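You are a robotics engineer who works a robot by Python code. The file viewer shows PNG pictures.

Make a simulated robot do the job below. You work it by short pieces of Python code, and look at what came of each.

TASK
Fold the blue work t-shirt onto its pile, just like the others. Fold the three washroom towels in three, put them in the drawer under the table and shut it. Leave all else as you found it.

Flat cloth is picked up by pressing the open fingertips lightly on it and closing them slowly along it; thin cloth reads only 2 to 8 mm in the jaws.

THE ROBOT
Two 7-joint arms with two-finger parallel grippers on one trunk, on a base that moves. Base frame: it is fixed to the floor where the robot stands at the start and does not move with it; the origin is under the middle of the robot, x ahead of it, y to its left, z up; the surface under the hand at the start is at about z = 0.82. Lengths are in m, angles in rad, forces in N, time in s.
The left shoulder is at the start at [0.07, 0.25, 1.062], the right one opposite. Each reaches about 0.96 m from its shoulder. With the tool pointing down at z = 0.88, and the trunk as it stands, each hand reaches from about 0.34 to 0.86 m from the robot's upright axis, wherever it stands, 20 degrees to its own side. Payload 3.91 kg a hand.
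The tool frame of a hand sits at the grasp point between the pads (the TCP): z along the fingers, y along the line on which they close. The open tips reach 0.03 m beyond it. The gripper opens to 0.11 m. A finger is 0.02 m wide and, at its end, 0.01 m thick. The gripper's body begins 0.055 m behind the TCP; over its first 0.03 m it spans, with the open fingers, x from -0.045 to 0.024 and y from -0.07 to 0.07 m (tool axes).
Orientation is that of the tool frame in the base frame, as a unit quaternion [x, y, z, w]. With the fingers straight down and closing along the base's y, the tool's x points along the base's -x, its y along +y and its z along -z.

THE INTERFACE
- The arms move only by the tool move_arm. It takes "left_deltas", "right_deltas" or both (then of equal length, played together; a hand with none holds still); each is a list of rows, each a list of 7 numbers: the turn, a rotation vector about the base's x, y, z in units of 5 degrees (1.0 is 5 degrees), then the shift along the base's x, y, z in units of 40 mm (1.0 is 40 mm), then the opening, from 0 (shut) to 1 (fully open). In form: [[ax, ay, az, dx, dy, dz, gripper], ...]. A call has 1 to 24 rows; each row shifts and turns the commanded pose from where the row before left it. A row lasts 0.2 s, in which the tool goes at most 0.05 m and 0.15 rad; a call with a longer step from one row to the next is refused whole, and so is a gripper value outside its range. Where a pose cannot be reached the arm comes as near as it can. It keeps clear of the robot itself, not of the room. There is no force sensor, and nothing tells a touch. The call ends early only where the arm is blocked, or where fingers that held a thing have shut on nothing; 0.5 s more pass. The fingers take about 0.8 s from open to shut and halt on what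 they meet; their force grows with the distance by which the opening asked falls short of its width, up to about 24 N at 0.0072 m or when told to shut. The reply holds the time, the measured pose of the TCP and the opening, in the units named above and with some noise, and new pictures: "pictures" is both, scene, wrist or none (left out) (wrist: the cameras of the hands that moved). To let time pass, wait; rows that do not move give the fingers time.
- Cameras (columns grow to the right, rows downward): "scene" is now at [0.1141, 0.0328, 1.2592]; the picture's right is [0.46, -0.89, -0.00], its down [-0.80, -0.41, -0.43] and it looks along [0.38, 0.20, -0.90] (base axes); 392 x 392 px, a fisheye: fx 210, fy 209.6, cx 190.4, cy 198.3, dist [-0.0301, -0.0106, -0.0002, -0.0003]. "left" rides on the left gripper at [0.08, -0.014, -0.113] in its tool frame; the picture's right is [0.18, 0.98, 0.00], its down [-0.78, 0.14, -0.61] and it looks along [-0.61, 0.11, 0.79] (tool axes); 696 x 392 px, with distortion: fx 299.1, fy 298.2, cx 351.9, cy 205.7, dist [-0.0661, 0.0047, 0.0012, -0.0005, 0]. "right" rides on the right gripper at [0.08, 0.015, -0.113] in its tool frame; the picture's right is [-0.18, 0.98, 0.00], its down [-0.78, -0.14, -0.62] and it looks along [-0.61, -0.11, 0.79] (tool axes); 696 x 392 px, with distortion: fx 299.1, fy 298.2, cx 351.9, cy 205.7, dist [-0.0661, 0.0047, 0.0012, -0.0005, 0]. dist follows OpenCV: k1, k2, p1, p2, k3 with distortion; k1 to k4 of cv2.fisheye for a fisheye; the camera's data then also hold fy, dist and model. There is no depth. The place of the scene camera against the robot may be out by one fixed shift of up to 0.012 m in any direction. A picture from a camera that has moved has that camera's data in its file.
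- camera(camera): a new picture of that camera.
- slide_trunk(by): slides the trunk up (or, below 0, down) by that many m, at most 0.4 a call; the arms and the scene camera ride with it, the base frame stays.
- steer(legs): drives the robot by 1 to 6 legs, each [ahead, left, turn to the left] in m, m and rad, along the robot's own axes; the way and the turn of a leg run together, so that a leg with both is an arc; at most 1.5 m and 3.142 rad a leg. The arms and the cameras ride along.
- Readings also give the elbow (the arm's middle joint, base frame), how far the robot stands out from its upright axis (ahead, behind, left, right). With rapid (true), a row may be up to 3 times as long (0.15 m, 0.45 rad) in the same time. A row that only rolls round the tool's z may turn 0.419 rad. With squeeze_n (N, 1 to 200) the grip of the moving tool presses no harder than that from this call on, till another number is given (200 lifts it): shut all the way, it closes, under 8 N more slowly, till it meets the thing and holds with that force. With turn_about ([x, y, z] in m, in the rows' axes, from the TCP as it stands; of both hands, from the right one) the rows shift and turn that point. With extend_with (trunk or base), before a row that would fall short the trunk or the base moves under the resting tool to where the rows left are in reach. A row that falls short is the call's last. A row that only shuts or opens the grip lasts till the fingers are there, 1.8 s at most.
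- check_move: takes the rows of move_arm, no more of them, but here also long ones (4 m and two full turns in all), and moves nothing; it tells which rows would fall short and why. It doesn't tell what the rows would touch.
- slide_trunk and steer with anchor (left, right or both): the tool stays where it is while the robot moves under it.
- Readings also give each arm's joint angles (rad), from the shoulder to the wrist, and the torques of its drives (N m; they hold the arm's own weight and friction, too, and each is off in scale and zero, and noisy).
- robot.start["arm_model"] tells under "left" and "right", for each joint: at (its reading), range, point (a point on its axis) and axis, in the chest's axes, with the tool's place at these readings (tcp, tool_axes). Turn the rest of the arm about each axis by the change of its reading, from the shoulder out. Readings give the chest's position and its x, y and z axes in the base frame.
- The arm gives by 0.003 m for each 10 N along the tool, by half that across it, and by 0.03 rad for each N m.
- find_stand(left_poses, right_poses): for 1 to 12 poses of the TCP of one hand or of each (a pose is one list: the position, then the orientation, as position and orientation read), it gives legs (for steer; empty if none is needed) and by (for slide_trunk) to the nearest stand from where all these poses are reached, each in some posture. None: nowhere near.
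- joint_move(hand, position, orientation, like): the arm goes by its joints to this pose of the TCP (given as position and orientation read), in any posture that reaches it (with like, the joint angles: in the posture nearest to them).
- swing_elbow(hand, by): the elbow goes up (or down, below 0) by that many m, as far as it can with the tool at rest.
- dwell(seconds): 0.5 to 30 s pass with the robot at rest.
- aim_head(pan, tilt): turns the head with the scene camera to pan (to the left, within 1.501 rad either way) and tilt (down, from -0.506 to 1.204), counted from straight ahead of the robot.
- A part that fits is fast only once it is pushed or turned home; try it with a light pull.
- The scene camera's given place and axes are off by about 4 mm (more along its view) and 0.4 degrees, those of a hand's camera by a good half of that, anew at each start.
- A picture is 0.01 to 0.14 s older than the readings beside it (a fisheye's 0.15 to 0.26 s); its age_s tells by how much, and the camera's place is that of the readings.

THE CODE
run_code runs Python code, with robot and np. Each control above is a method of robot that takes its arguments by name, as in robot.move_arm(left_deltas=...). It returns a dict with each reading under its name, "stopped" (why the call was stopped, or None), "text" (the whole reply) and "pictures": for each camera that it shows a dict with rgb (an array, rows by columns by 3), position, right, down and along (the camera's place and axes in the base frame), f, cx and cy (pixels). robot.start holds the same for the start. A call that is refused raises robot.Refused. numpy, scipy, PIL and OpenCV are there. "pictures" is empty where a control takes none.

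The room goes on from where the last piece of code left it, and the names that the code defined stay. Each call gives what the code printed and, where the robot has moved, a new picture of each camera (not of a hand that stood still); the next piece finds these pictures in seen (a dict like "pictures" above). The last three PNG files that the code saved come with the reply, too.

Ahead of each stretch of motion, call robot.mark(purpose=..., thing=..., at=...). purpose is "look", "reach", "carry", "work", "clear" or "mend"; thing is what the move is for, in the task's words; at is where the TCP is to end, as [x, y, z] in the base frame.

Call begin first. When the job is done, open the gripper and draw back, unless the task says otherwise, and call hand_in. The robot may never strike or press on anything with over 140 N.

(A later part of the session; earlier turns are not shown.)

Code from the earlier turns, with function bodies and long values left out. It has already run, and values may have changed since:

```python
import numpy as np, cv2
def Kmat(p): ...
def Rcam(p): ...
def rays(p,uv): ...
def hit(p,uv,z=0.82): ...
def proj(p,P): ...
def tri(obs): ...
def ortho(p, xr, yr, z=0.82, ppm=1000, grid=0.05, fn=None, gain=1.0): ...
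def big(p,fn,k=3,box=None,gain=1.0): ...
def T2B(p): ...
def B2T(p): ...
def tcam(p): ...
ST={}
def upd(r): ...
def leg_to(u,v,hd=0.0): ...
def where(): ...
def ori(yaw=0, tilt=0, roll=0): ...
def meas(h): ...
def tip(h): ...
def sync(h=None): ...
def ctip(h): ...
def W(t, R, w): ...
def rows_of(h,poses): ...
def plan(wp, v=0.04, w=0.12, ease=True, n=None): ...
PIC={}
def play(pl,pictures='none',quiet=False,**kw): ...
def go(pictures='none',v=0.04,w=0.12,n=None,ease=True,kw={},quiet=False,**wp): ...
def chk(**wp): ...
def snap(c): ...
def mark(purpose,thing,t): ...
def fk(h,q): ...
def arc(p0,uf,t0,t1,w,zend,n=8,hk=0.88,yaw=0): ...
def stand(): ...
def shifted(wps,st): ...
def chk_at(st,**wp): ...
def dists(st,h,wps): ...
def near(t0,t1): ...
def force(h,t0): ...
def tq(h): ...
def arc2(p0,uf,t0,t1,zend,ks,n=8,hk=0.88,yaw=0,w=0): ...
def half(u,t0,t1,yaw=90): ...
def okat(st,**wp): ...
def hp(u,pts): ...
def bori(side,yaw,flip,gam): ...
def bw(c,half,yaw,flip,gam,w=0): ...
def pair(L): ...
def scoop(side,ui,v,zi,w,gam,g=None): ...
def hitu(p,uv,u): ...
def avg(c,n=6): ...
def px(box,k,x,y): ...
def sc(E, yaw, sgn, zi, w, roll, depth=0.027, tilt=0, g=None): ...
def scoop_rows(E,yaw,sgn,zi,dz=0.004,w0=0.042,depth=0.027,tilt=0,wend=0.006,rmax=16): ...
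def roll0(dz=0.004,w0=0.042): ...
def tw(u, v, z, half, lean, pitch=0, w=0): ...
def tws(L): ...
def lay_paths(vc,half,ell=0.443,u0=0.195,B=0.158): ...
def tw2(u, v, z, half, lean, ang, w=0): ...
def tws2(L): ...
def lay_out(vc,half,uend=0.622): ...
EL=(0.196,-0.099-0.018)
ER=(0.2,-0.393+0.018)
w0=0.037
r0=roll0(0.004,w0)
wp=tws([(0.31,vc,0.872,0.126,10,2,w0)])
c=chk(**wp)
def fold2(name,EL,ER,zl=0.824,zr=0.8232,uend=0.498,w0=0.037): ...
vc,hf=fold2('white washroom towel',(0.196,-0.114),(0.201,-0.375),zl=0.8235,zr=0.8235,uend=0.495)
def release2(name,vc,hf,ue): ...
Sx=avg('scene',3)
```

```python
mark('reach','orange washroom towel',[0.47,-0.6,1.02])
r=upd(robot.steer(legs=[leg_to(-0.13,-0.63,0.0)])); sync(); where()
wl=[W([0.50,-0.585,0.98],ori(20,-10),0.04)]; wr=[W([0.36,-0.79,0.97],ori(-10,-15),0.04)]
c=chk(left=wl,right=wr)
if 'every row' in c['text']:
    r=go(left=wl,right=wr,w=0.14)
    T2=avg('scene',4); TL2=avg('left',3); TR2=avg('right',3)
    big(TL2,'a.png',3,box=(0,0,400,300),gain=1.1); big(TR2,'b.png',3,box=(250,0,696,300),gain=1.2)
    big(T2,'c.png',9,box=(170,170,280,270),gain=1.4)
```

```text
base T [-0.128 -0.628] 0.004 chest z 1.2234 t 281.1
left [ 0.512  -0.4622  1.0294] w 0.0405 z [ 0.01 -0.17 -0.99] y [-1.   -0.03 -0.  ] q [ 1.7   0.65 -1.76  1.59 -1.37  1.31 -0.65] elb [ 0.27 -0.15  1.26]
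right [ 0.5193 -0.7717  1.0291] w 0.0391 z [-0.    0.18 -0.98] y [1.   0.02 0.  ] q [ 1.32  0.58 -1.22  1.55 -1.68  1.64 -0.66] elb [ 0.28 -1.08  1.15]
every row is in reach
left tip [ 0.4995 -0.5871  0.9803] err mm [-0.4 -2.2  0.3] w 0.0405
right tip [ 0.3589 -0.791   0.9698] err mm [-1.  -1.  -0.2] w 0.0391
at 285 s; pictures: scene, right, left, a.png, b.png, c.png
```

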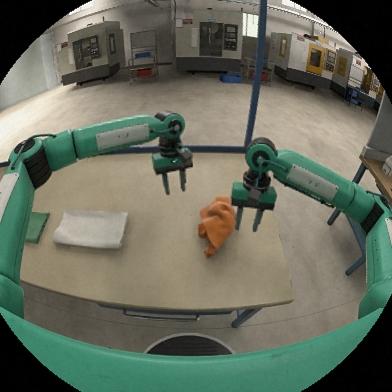

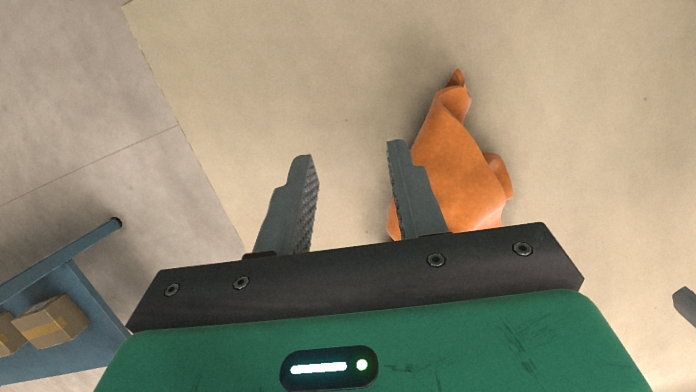

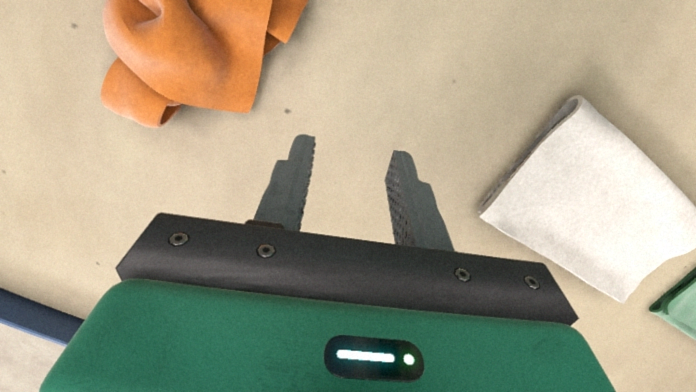

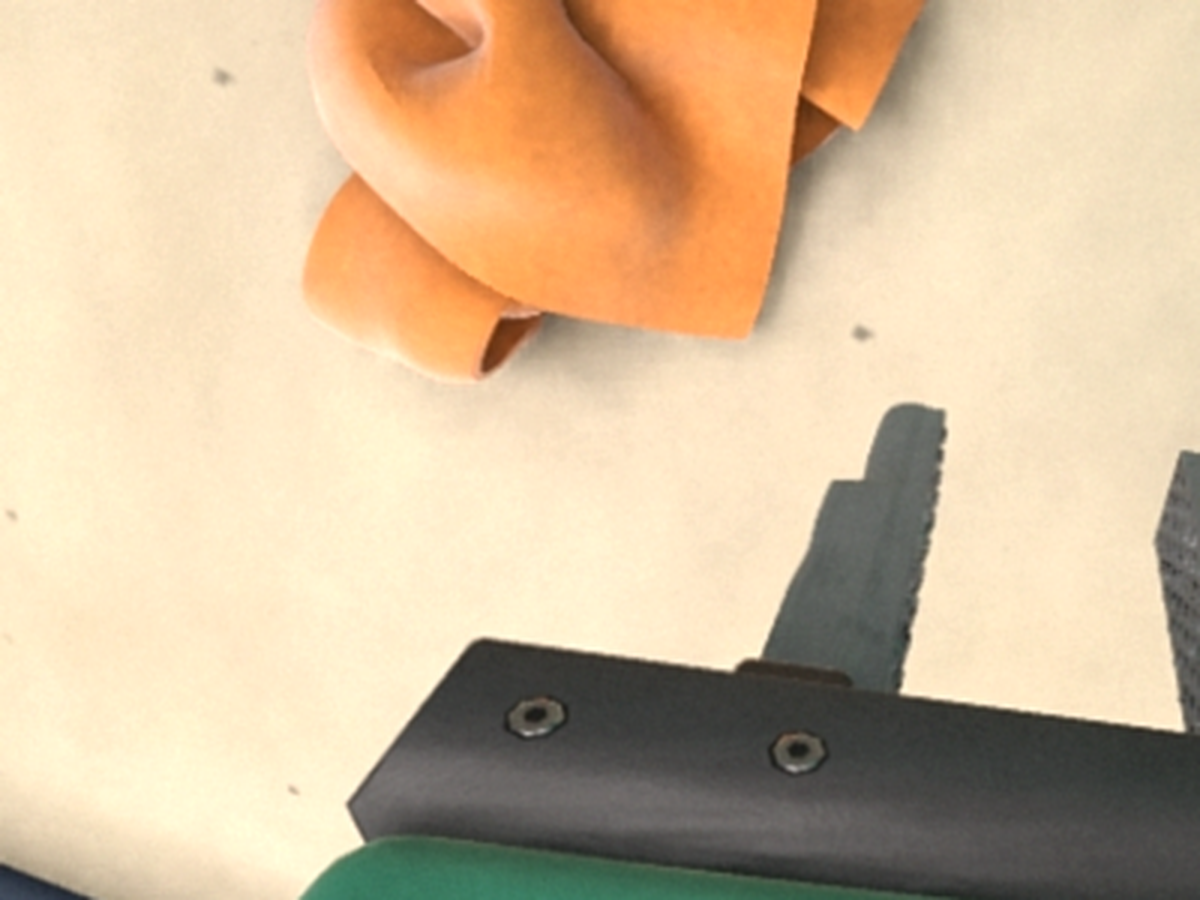

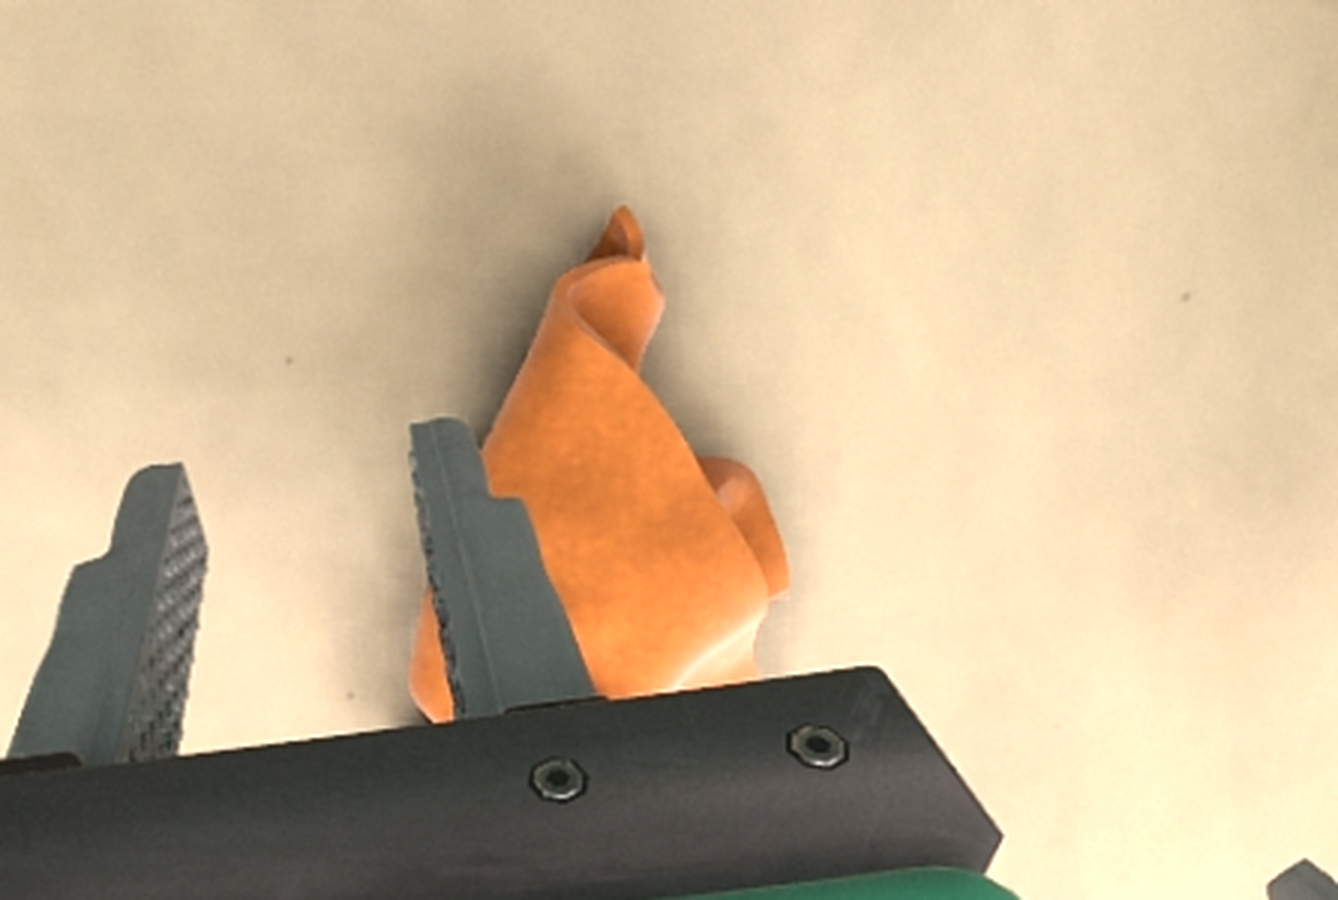

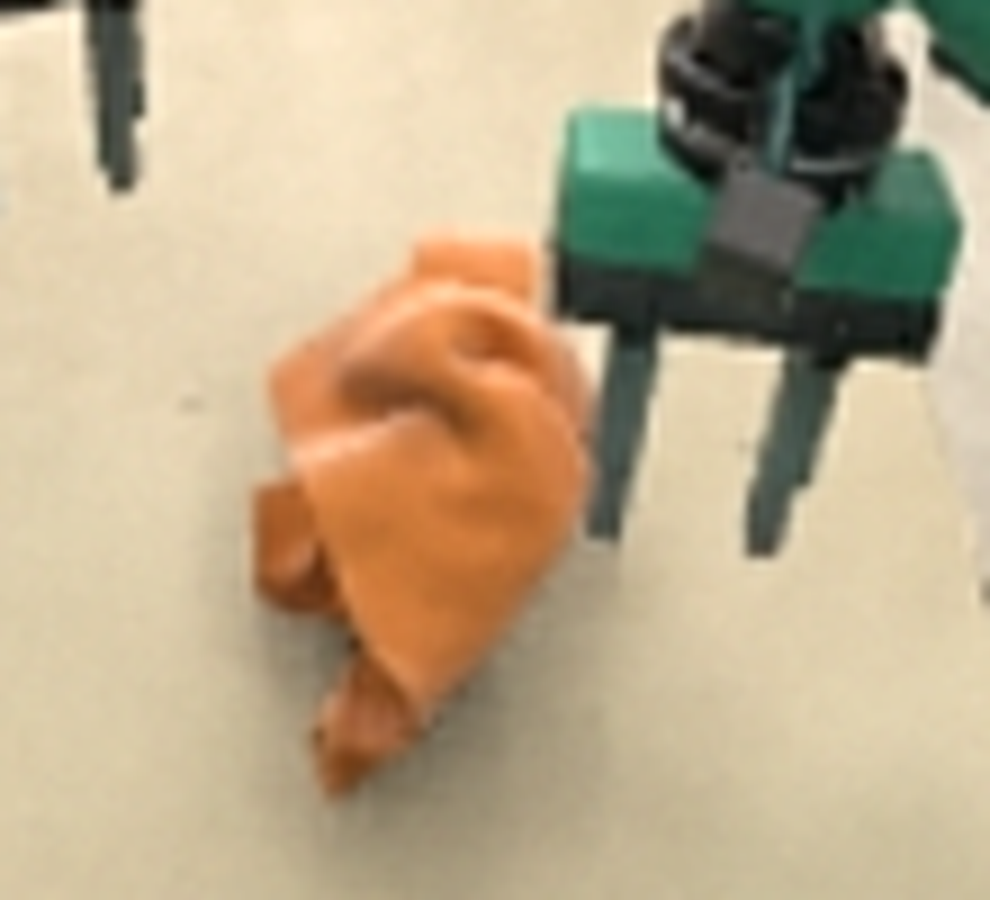

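```python
import inspect,os
print(os.listdir('/workdir')[:100])
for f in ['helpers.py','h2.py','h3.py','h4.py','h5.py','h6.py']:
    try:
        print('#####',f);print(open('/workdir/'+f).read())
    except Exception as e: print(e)
where()
```

```text
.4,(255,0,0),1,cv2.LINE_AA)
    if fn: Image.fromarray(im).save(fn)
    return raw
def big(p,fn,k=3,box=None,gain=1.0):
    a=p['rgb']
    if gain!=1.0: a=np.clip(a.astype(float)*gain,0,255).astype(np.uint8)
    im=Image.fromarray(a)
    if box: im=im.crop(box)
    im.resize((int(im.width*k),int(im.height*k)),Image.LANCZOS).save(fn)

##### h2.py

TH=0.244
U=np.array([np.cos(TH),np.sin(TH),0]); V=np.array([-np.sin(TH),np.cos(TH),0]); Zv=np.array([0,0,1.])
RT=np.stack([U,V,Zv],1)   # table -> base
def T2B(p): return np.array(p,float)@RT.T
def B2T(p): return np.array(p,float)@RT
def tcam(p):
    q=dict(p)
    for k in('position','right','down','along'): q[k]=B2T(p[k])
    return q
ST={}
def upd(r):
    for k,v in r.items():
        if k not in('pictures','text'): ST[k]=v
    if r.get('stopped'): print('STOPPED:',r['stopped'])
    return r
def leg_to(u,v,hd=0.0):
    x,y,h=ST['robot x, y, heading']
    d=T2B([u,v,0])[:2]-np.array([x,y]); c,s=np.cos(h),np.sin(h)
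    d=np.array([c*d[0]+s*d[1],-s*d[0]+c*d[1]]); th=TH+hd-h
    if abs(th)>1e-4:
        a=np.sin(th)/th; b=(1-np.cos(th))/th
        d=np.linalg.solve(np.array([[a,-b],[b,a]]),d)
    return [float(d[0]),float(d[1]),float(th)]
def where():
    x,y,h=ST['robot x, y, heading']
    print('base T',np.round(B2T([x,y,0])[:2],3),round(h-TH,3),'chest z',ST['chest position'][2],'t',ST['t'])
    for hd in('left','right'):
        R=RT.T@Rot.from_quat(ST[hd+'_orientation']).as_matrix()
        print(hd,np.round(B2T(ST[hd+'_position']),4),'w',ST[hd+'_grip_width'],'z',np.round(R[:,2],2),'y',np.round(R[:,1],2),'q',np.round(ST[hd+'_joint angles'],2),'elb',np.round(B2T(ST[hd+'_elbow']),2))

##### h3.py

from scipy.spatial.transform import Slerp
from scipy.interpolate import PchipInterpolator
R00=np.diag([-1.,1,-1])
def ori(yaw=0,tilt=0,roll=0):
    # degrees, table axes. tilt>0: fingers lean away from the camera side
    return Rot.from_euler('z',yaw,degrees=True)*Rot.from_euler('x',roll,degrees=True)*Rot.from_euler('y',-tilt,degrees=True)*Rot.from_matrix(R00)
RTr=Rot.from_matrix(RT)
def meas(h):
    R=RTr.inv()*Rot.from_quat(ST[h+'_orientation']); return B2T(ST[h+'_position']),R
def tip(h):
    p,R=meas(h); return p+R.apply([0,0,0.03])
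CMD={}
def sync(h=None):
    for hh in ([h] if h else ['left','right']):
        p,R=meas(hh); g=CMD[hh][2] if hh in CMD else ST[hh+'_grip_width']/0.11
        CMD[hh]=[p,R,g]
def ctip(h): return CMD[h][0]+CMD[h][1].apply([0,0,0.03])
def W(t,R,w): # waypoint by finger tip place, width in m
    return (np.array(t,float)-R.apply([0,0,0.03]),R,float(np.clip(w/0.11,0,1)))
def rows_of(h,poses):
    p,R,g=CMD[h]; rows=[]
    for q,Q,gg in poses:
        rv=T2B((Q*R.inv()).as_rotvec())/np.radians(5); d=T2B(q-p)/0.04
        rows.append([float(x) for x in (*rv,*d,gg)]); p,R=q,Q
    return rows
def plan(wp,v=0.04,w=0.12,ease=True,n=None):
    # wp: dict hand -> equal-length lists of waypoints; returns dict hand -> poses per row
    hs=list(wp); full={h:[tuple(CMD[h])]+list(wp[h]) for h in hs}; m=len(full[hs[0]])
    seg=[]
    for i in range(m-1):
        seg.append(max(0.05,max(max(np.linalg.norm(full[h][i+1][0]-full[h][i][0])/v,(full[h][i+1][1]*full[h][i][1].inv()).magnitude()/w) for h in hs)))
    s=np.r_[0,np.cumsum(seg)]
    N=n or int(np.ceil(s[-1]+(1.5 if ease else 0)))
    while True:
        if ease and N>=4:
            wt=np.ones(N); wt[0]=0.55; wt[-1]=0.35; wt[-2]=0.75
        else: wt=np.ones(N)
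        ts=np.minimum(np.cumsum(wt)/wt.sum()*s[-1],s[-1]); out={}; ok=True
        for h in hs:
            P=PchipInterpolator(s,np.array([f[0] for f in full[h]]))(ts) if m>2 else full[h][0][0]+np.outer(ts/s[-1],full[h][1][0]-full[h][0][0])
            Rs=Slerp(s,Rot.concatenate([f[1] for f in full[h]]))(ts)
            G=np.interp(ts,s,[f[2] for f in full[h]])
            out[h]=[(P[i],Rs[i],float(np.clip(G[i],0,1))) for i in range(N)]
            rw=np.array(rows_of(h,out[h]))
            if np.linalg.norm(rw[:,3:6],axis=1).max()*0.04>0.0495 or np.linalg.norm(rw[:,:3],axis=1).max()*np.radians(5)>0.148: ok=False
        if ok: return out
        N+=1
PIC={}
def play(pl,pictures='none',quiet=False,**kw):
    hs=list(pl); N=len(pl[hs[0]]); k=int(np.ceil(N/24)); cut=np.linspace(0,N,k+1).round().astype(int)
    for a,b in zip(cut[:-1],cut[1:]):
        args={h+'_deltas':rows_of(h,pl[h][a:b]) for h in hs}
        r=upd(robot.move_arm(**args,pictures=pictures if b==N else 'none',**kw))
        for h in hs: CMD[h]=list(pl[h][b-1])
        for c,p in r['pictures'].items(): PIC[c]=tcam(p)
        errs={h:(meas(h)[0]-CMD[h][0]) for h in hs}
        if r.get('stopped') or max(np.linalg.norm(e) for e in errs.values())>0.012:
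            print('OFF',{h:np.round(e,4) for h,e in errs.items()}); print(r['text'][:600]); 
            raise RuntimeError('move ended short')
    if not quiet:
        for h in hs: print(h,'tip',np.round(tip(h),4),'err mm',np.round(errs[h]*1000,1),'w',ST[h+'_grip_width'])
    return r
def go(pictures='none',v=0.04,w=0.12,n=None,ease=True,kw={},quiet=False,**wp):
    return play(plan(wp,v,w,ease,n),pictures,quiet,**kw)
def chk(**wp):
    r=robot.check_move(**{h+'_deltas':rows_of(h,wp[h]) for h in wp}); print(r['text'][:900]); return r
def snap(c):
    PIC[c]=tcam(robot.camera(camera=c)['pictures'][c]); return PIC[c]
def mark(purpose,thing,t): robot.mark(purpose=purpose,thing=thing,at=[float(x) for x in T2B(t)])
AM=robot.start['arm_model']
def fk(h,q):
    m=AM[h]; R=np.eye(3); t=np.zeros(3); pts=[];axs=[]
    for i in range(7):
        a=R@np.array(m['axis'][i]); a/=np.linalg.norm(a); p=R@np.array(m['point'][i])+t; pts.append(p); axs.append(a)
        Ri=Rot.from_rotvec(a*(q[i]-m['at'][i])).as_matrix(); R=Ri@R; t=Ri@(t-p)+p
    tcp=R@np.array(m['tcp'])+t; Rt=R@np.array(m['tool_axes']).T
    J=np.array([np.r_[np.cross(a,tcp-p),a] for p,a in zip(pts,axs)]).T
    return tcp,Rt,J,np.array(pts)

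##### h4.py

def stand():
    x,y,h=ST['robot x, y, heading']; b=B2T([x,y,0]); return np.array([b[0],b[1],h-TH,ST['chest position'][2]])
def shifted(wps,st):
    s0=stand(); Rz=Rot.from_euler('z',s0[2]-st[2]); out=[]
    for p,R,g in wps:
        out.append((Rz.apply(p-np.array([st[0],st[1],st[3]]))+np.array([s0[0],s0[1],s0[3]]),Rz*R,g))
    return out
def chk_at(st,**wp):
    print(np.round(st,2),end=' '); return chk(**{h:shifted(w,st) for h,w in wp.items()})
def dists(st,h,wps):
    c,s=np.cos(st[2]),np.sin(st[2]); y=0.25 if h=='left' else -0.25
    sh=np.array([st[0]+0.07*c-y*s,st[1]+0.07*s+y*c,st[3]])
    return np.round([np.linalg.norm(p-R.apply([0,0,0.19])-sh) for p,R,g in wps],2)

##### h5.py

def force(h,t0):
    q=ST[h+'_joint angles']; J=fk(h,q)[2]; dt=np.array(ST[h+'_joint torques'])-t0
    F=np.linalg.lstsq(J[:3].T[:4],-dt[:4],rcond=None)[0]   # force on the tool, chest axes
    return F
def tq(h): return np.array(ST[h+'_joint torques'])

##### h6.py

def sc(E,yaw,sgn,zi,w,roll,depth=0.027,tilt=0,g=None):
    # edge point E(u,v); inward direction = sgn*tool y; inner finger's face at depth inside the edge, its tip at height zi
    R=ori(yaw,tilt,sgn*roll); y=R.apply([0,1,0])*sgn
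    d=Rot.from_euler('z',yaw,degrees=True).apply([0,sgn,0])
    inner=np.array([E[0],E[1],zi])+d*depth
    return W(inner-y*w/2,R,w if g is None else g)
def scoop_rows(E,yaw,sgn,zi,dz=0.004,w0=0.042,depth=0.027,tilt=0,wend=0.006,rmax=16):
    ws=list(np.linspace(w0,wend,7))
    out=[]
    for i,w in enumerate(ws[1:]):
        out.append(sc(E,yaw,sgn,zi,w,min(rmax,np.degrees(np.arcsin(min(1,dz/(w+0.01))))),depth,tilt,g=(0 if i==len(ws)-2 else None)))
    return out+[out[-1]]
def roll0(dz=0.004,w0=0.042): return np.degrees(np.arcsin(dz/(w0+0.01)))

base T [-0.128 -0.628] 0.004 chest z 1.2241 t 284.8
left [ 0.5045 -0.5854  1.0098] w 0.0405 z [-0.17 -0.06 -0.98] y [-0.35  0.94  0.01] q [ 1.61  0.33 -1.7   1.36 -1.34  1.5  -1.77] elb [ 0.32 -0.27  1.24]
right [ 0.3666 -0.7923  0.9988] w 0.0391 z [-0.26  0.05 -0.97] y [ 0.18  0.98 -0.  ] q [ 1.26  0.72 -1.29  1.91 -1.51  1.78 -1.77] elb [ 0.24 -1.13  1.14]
at 285 s; pictures: none, as the robot has not moved
```

```python
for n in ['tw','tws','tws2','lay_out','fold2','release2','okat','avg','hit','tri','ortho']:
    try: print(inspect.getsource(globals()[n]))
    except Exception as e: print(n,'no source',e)
T3=avg('scene',4);TL3=avg('left',3);TR3=avg('right',3)
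big(T3,'a.png',2.5);big(TL3,'b.png',2);big(TR3,'c.png',2)
```

```text
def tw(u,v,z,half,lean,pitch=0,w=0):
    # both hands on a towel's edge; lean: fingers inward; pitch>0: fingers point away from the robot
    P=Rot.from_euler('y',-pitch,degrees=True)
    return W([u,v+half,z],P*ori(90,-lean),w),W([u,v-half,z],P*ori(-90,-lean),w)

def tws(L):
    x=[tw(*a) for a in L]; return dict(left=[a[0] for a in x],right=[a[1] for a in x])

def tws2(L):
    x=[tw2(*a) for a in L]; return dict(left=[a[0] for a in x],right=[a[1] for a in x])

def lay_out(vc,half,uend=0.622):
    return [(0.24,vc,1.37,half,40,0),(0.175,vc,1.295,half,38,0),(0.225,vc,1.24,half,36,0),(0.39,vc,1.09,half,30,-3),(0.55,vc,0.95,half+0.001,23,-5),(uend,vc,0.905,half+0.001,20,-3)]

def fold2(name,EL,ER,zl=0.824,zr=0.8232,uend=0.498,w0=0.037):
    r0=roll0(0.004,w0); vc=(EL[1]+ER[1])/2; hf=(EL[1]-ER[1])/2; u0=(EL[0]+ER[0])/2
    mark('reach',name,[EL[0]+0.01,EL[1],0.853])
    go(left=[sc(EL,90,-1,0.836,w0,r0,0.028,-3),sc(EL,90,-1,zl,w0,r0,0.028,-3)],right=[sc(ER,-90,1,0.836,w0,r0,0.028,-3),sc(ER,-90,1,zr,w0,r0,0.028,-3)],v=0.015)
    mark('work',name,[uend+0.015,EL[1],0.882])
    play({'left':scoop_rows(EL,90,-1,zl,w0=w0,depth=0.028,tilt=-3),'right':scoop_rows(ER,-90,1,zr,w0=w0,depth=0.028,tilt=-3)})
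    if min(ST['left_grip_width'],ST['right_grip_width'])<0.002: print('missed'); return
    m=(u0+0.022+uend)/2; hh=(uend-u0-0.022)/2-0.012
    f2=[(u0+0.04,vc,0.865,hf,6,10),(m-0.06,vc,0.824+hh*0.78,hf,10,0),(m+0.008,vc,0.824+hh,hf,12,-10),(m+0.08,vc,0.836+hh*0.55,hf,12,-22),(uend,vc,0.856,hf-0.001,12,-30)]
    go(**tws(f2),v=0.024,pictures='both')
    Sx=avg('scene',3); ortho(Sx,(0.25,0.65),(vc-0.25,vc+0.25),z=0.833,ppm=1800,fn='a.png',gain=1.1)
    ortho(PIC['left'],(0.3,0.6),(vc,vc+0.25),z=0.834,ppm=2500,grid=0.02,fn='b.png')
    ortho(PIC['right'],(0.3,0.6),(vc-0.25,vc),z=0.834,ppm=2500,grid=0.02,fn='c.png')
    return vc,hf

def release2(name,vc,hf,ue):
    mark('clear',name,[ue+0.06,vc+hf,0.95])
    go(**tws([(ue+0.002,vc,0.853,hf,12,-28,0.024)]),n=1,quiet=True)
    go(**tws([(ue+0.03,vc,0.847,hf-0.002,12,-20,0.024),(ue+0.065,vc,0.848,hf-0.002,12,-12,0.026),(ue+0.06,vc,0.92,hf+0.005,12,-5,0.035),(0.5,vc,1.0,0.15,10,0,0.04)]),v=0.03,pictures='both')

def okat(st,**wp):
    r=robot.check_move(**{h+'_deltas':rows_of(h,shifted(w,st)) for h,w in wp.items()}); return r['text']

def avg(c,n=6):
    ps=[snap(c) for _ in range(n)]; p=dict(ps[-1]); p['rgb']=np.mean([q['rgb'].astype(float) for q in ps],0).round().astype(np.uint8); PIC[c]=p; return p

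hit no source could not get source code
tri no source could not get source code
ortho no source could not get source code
at 285 s; pictures: a.png, b.png, c.png
```

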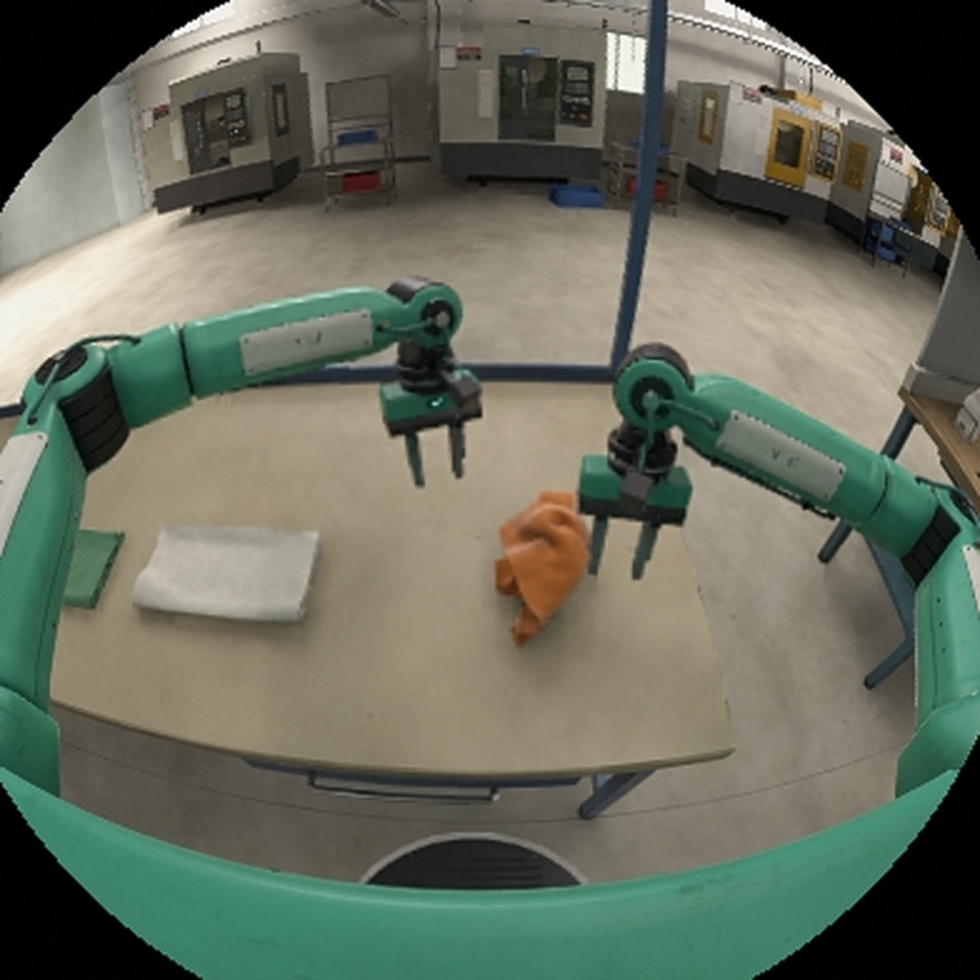

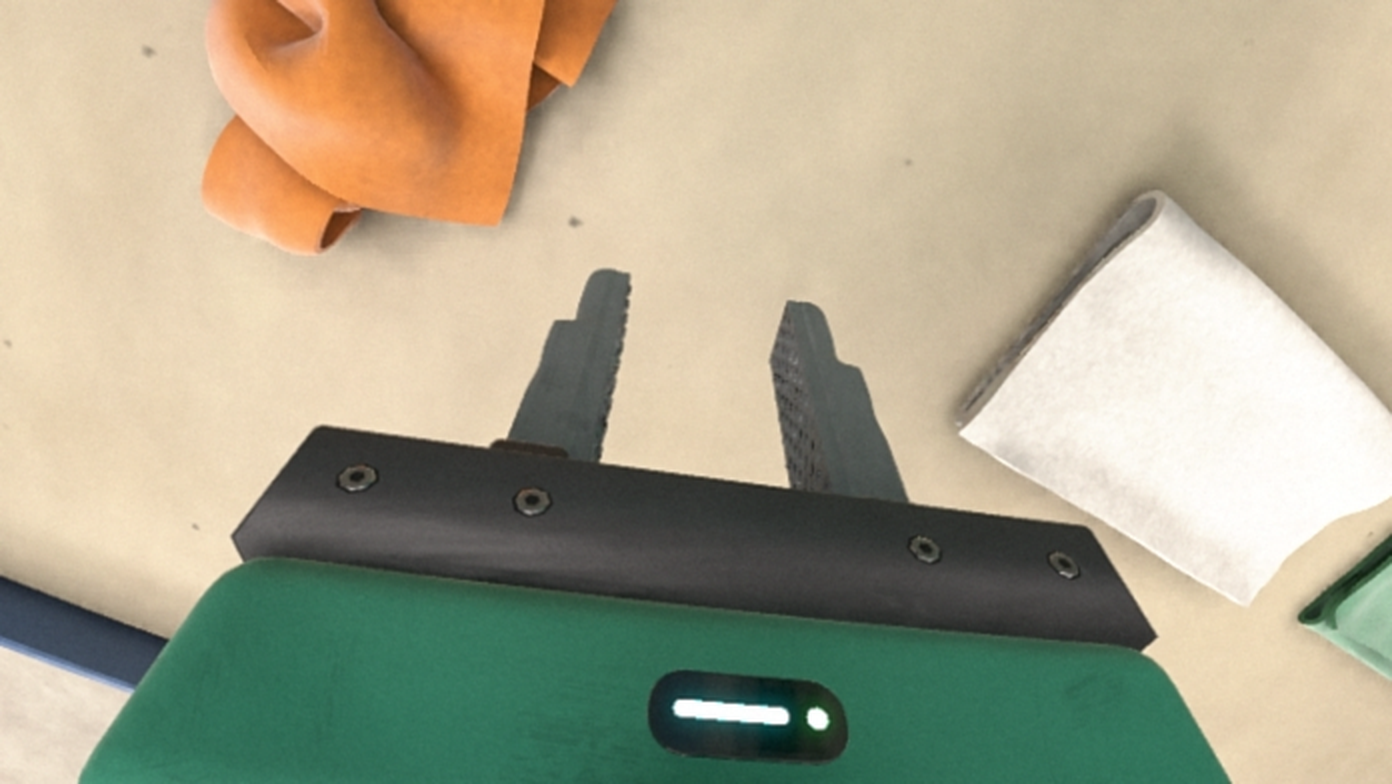

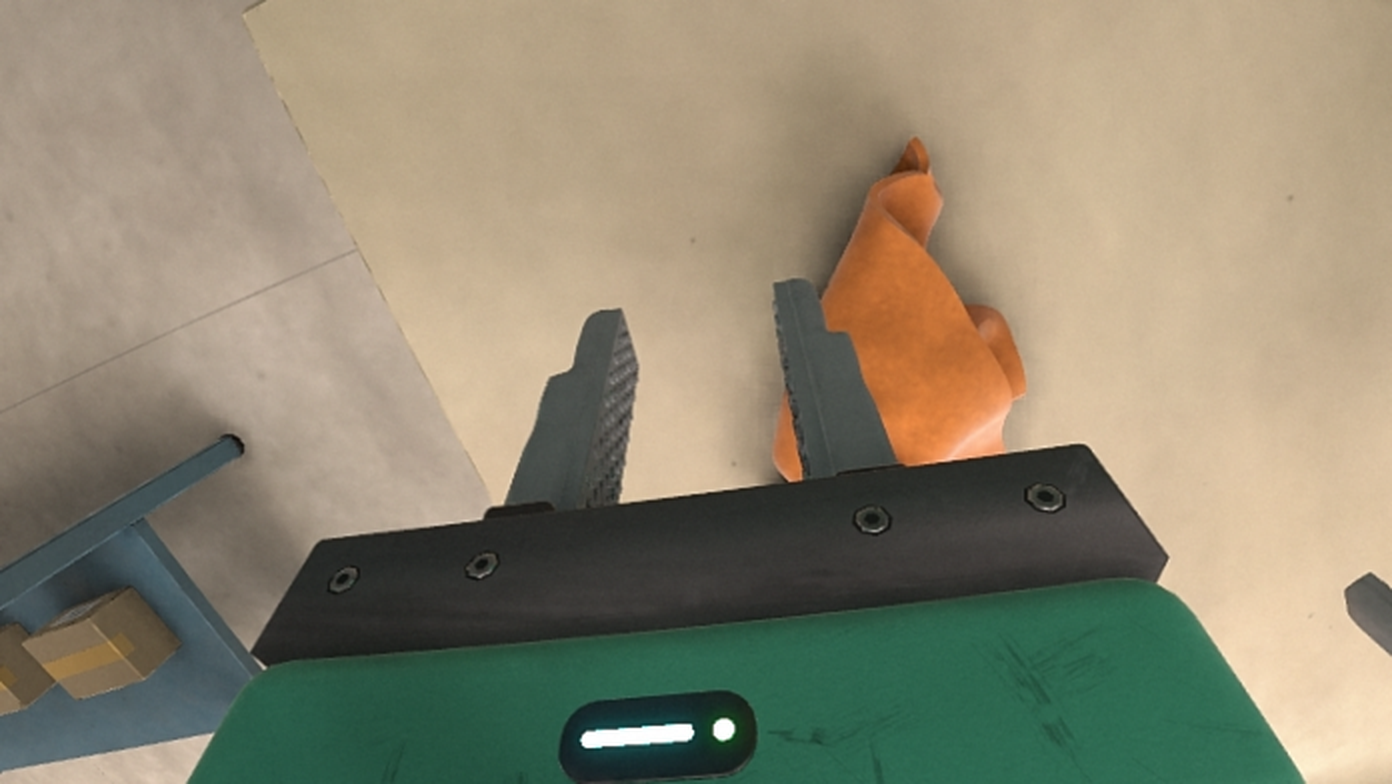

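```python
big(T3,'a.png',12,box=(180,185,260,270),gain=1.2);big(TL3,'b.png',5,box=(90,0,330,140));big(TR3,'c.png',5,box=(370,50,540,250))
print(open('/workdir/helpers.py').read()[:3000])
for z in (0.825,0.84,0.855,0.87):
    q=hit(TL3,(249.5,112),z); print(z,np.round(q,3),np.round(proj(T3,q),1),np.round(proj(TR3,q),1))
```

```text
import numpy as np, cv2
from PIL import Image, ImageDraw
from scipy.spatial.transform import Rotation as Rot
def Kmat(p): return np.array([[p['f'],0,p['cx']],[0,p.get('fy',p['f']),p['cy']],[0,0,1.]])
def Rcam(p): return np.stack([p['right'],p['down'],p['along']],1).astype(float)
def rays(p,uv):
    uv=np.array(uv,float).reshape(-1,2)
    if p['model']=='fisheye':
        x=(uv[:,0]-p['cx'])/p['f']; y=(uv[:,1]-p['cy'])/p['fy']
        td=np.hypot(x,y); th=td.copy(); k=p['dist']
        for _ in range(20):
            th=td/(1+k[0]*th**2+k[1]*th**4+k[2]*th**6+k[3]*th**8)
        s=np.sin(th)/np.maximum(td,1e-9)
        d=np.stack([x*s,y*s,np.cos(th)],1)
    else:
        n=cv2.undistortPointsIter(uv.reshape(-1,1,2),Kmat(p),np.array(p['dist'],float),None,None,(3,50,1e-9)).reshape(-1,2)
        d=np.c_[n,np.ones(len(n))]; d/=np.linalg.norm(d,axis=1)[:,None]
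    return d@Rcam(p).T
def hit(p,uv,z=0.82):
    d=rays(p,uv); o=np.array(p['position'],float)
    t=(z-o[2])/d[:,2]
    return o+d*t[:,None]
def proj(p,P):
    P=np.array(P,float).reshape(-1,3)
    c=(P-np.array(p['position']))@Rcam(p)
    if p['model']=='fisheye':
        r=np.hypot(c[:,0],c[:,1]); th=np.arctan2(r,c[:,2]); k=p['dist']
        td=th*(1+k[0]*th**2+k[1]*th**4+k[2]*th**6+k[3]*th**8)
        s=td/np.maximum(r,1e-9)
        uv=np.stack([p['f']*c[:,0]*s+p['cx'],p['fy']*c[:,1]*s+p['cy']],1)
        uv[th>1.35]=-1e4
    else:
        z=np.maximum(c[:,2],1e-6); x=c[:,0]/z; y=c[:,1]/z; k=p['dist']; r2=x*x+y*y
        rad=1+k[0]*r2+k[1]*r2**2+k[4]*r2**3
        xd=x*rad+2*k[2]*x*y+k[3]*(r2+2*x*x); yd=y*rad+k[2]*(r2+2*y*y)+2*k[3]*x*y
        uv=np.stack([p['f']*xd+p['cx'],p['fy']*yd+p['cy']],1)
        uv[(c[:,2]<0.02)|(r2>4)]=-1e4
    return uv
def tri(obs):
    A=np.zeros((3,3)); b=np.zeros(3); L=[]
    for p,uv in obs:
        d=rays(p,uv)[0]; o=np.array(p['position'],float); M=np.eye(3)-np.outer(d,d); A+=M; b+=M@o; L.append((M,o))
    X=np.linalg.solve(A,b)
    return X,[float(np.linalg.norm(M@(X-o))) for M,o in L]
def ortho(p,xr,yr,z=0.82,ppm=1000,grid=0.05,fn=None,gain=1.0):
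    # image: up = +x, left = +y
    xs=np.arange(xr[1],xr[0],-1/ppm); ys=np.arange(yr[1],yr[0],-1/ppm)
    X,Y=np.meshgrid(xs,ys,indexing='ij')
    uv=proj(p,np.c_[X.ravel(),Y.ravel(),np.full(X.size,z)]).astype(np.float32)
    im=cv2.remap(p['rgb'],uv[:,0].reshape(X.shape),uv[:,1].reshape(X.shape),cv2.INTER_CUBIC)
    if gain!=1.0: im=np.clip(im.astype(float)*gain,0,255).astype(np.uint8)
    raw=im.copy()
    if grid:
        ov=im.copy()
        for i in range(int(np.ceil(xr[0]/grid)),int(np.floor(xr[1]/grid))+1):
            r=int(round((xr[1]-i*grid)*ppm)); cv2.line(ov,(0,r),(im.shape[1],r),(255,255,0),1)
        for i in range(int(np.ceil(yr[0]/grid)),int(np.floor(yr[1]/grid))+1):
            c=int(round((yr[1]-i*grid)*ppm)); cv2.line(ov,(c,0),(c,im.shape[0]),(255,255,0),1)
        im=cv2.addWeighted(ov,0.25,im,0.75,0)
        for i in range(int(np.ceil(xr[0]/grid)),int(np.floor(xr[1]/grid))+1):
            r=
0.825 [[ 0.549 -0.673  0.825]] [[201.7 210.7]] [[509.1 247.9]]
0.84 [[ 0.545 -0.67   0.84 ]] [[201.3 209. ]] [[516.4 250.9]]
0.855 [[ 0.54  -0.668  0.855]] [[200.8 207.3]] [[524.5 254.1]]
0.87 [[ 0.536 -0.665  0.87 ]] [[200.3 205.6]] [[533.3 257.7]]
at 285 s; pictures: a.png, b.png, c.png
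```

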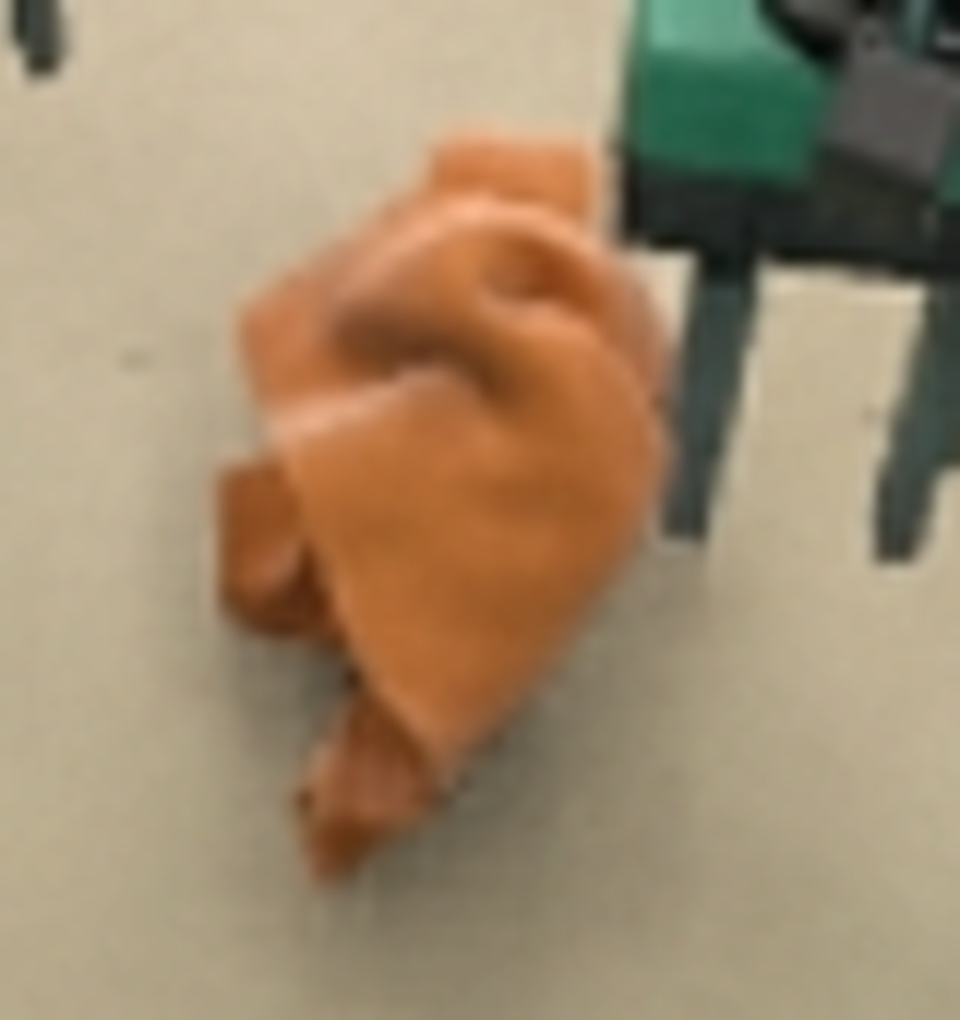

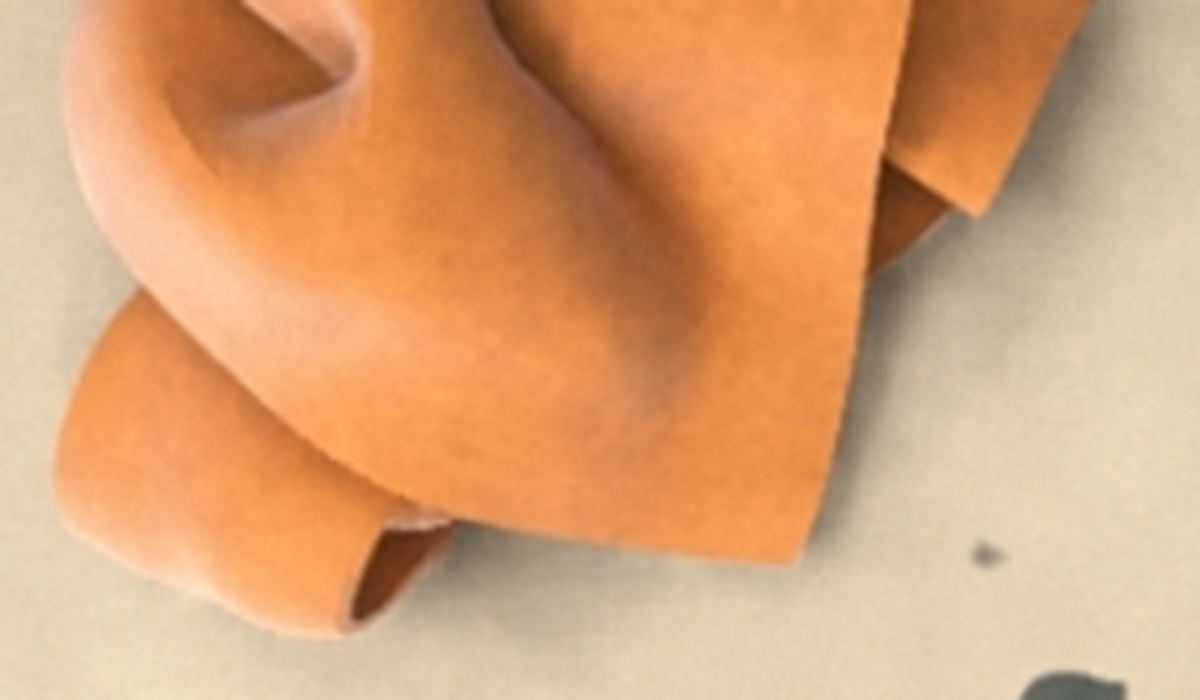

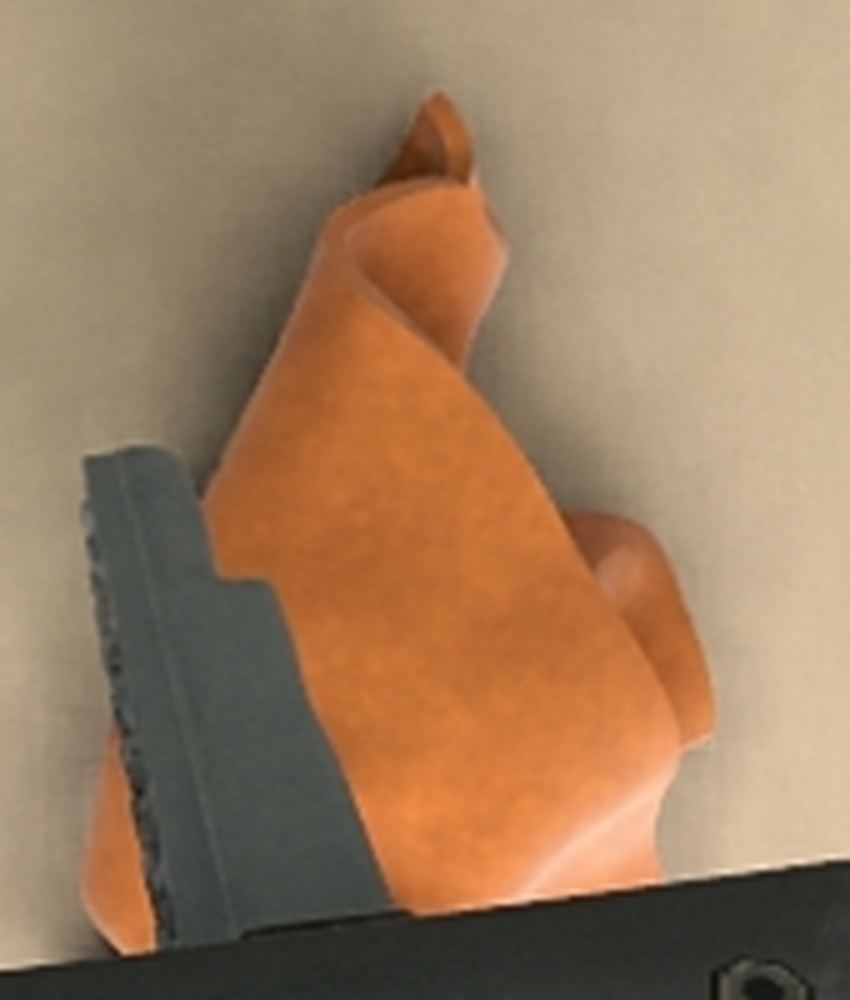

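```python
for uv,z in [((256,88),0.83),((264,54),0.85),((272,0),0.87),((215,110),0.83),((180,104),0.84),((280,42),0.825),((264,55),0.825),((181,104),0.825)]:
    print(uv,np.round(hit(TL3,uv,z),3))
Q1=np.array([0.549,-0.673]); psi=-10
d_in=np.array([np.sin(np.radians(psi)),-np.cos(np.radians(psi))]); xa=np.array([-np.cos(np.radians(psi)),-np.sin(np.radians(psi))])
E1=Q1+xa*0.010+d_in*0.002
w0=0.040; r0=roll0(0.004,w0)
wp=[W([0.532,-0.655,0.935],ori(0,-8),w0),sc(E1,psi,-1,0.872,w0,r0,0.028,-5)]
print(np.round(E1,3)); chk(left=wp+[sc(E1,psi,-1,0.825,w0,r0,0.028,-3)])
```

```text
(256, 88) [[ 0.523 -0.675  0.83 ]]
(264, 54) [[ 0.489 -0.676  0.85 ]]
(272, 0) [[ 0.449 -0.683  0.87 ]]
(215, 110) [[ 0.563 -0.702  0.83 ]]
(180, 104) [[ 0.57  -0.731  0.84 ]]
(280, 42) [[ 0.476 -0.673  0.825]]
(264, 55) [[ 0.493 -0.681  0.825]]
(181, 104) [[ 0.575 -0.736  0.825]]
[ 0.539 -0.673]
every row is in reach
at 285 s; pictures: scene
```

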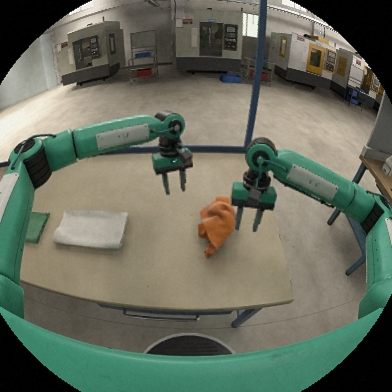

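```python
wr=[W([0.345,-0.795,0.968],ori(-45,-10),0.04),W([0.33,-0.79,0.955],ori(-80,-5),0.04)]
mark('reach','orange towel',[0.535,-0.68,0.90])
go(left=wp,right=wr,pictures='both')
TL4=avg('left',3);TR4=avg('right',3)
big(TL4,'a.png',2);big(TR4,'b.png',2)
ortho(TL4,(0.45,0.63),(-0.78,-0.60),z=0.826,ppm=4000,grid=0.02,fn='c.png')
```

```text
left tip [ 0.5372 -0.6835  0.8707] err mm [-0.2 -2.2  0.3] w 0.0405
right tip [ 0.3295 -0.7919  0.9553] err mm [-0.4 -1.9  0.3] w 0.0391
at 288 s; pictures: scene, right, left, a.png, b.png, c.png
```

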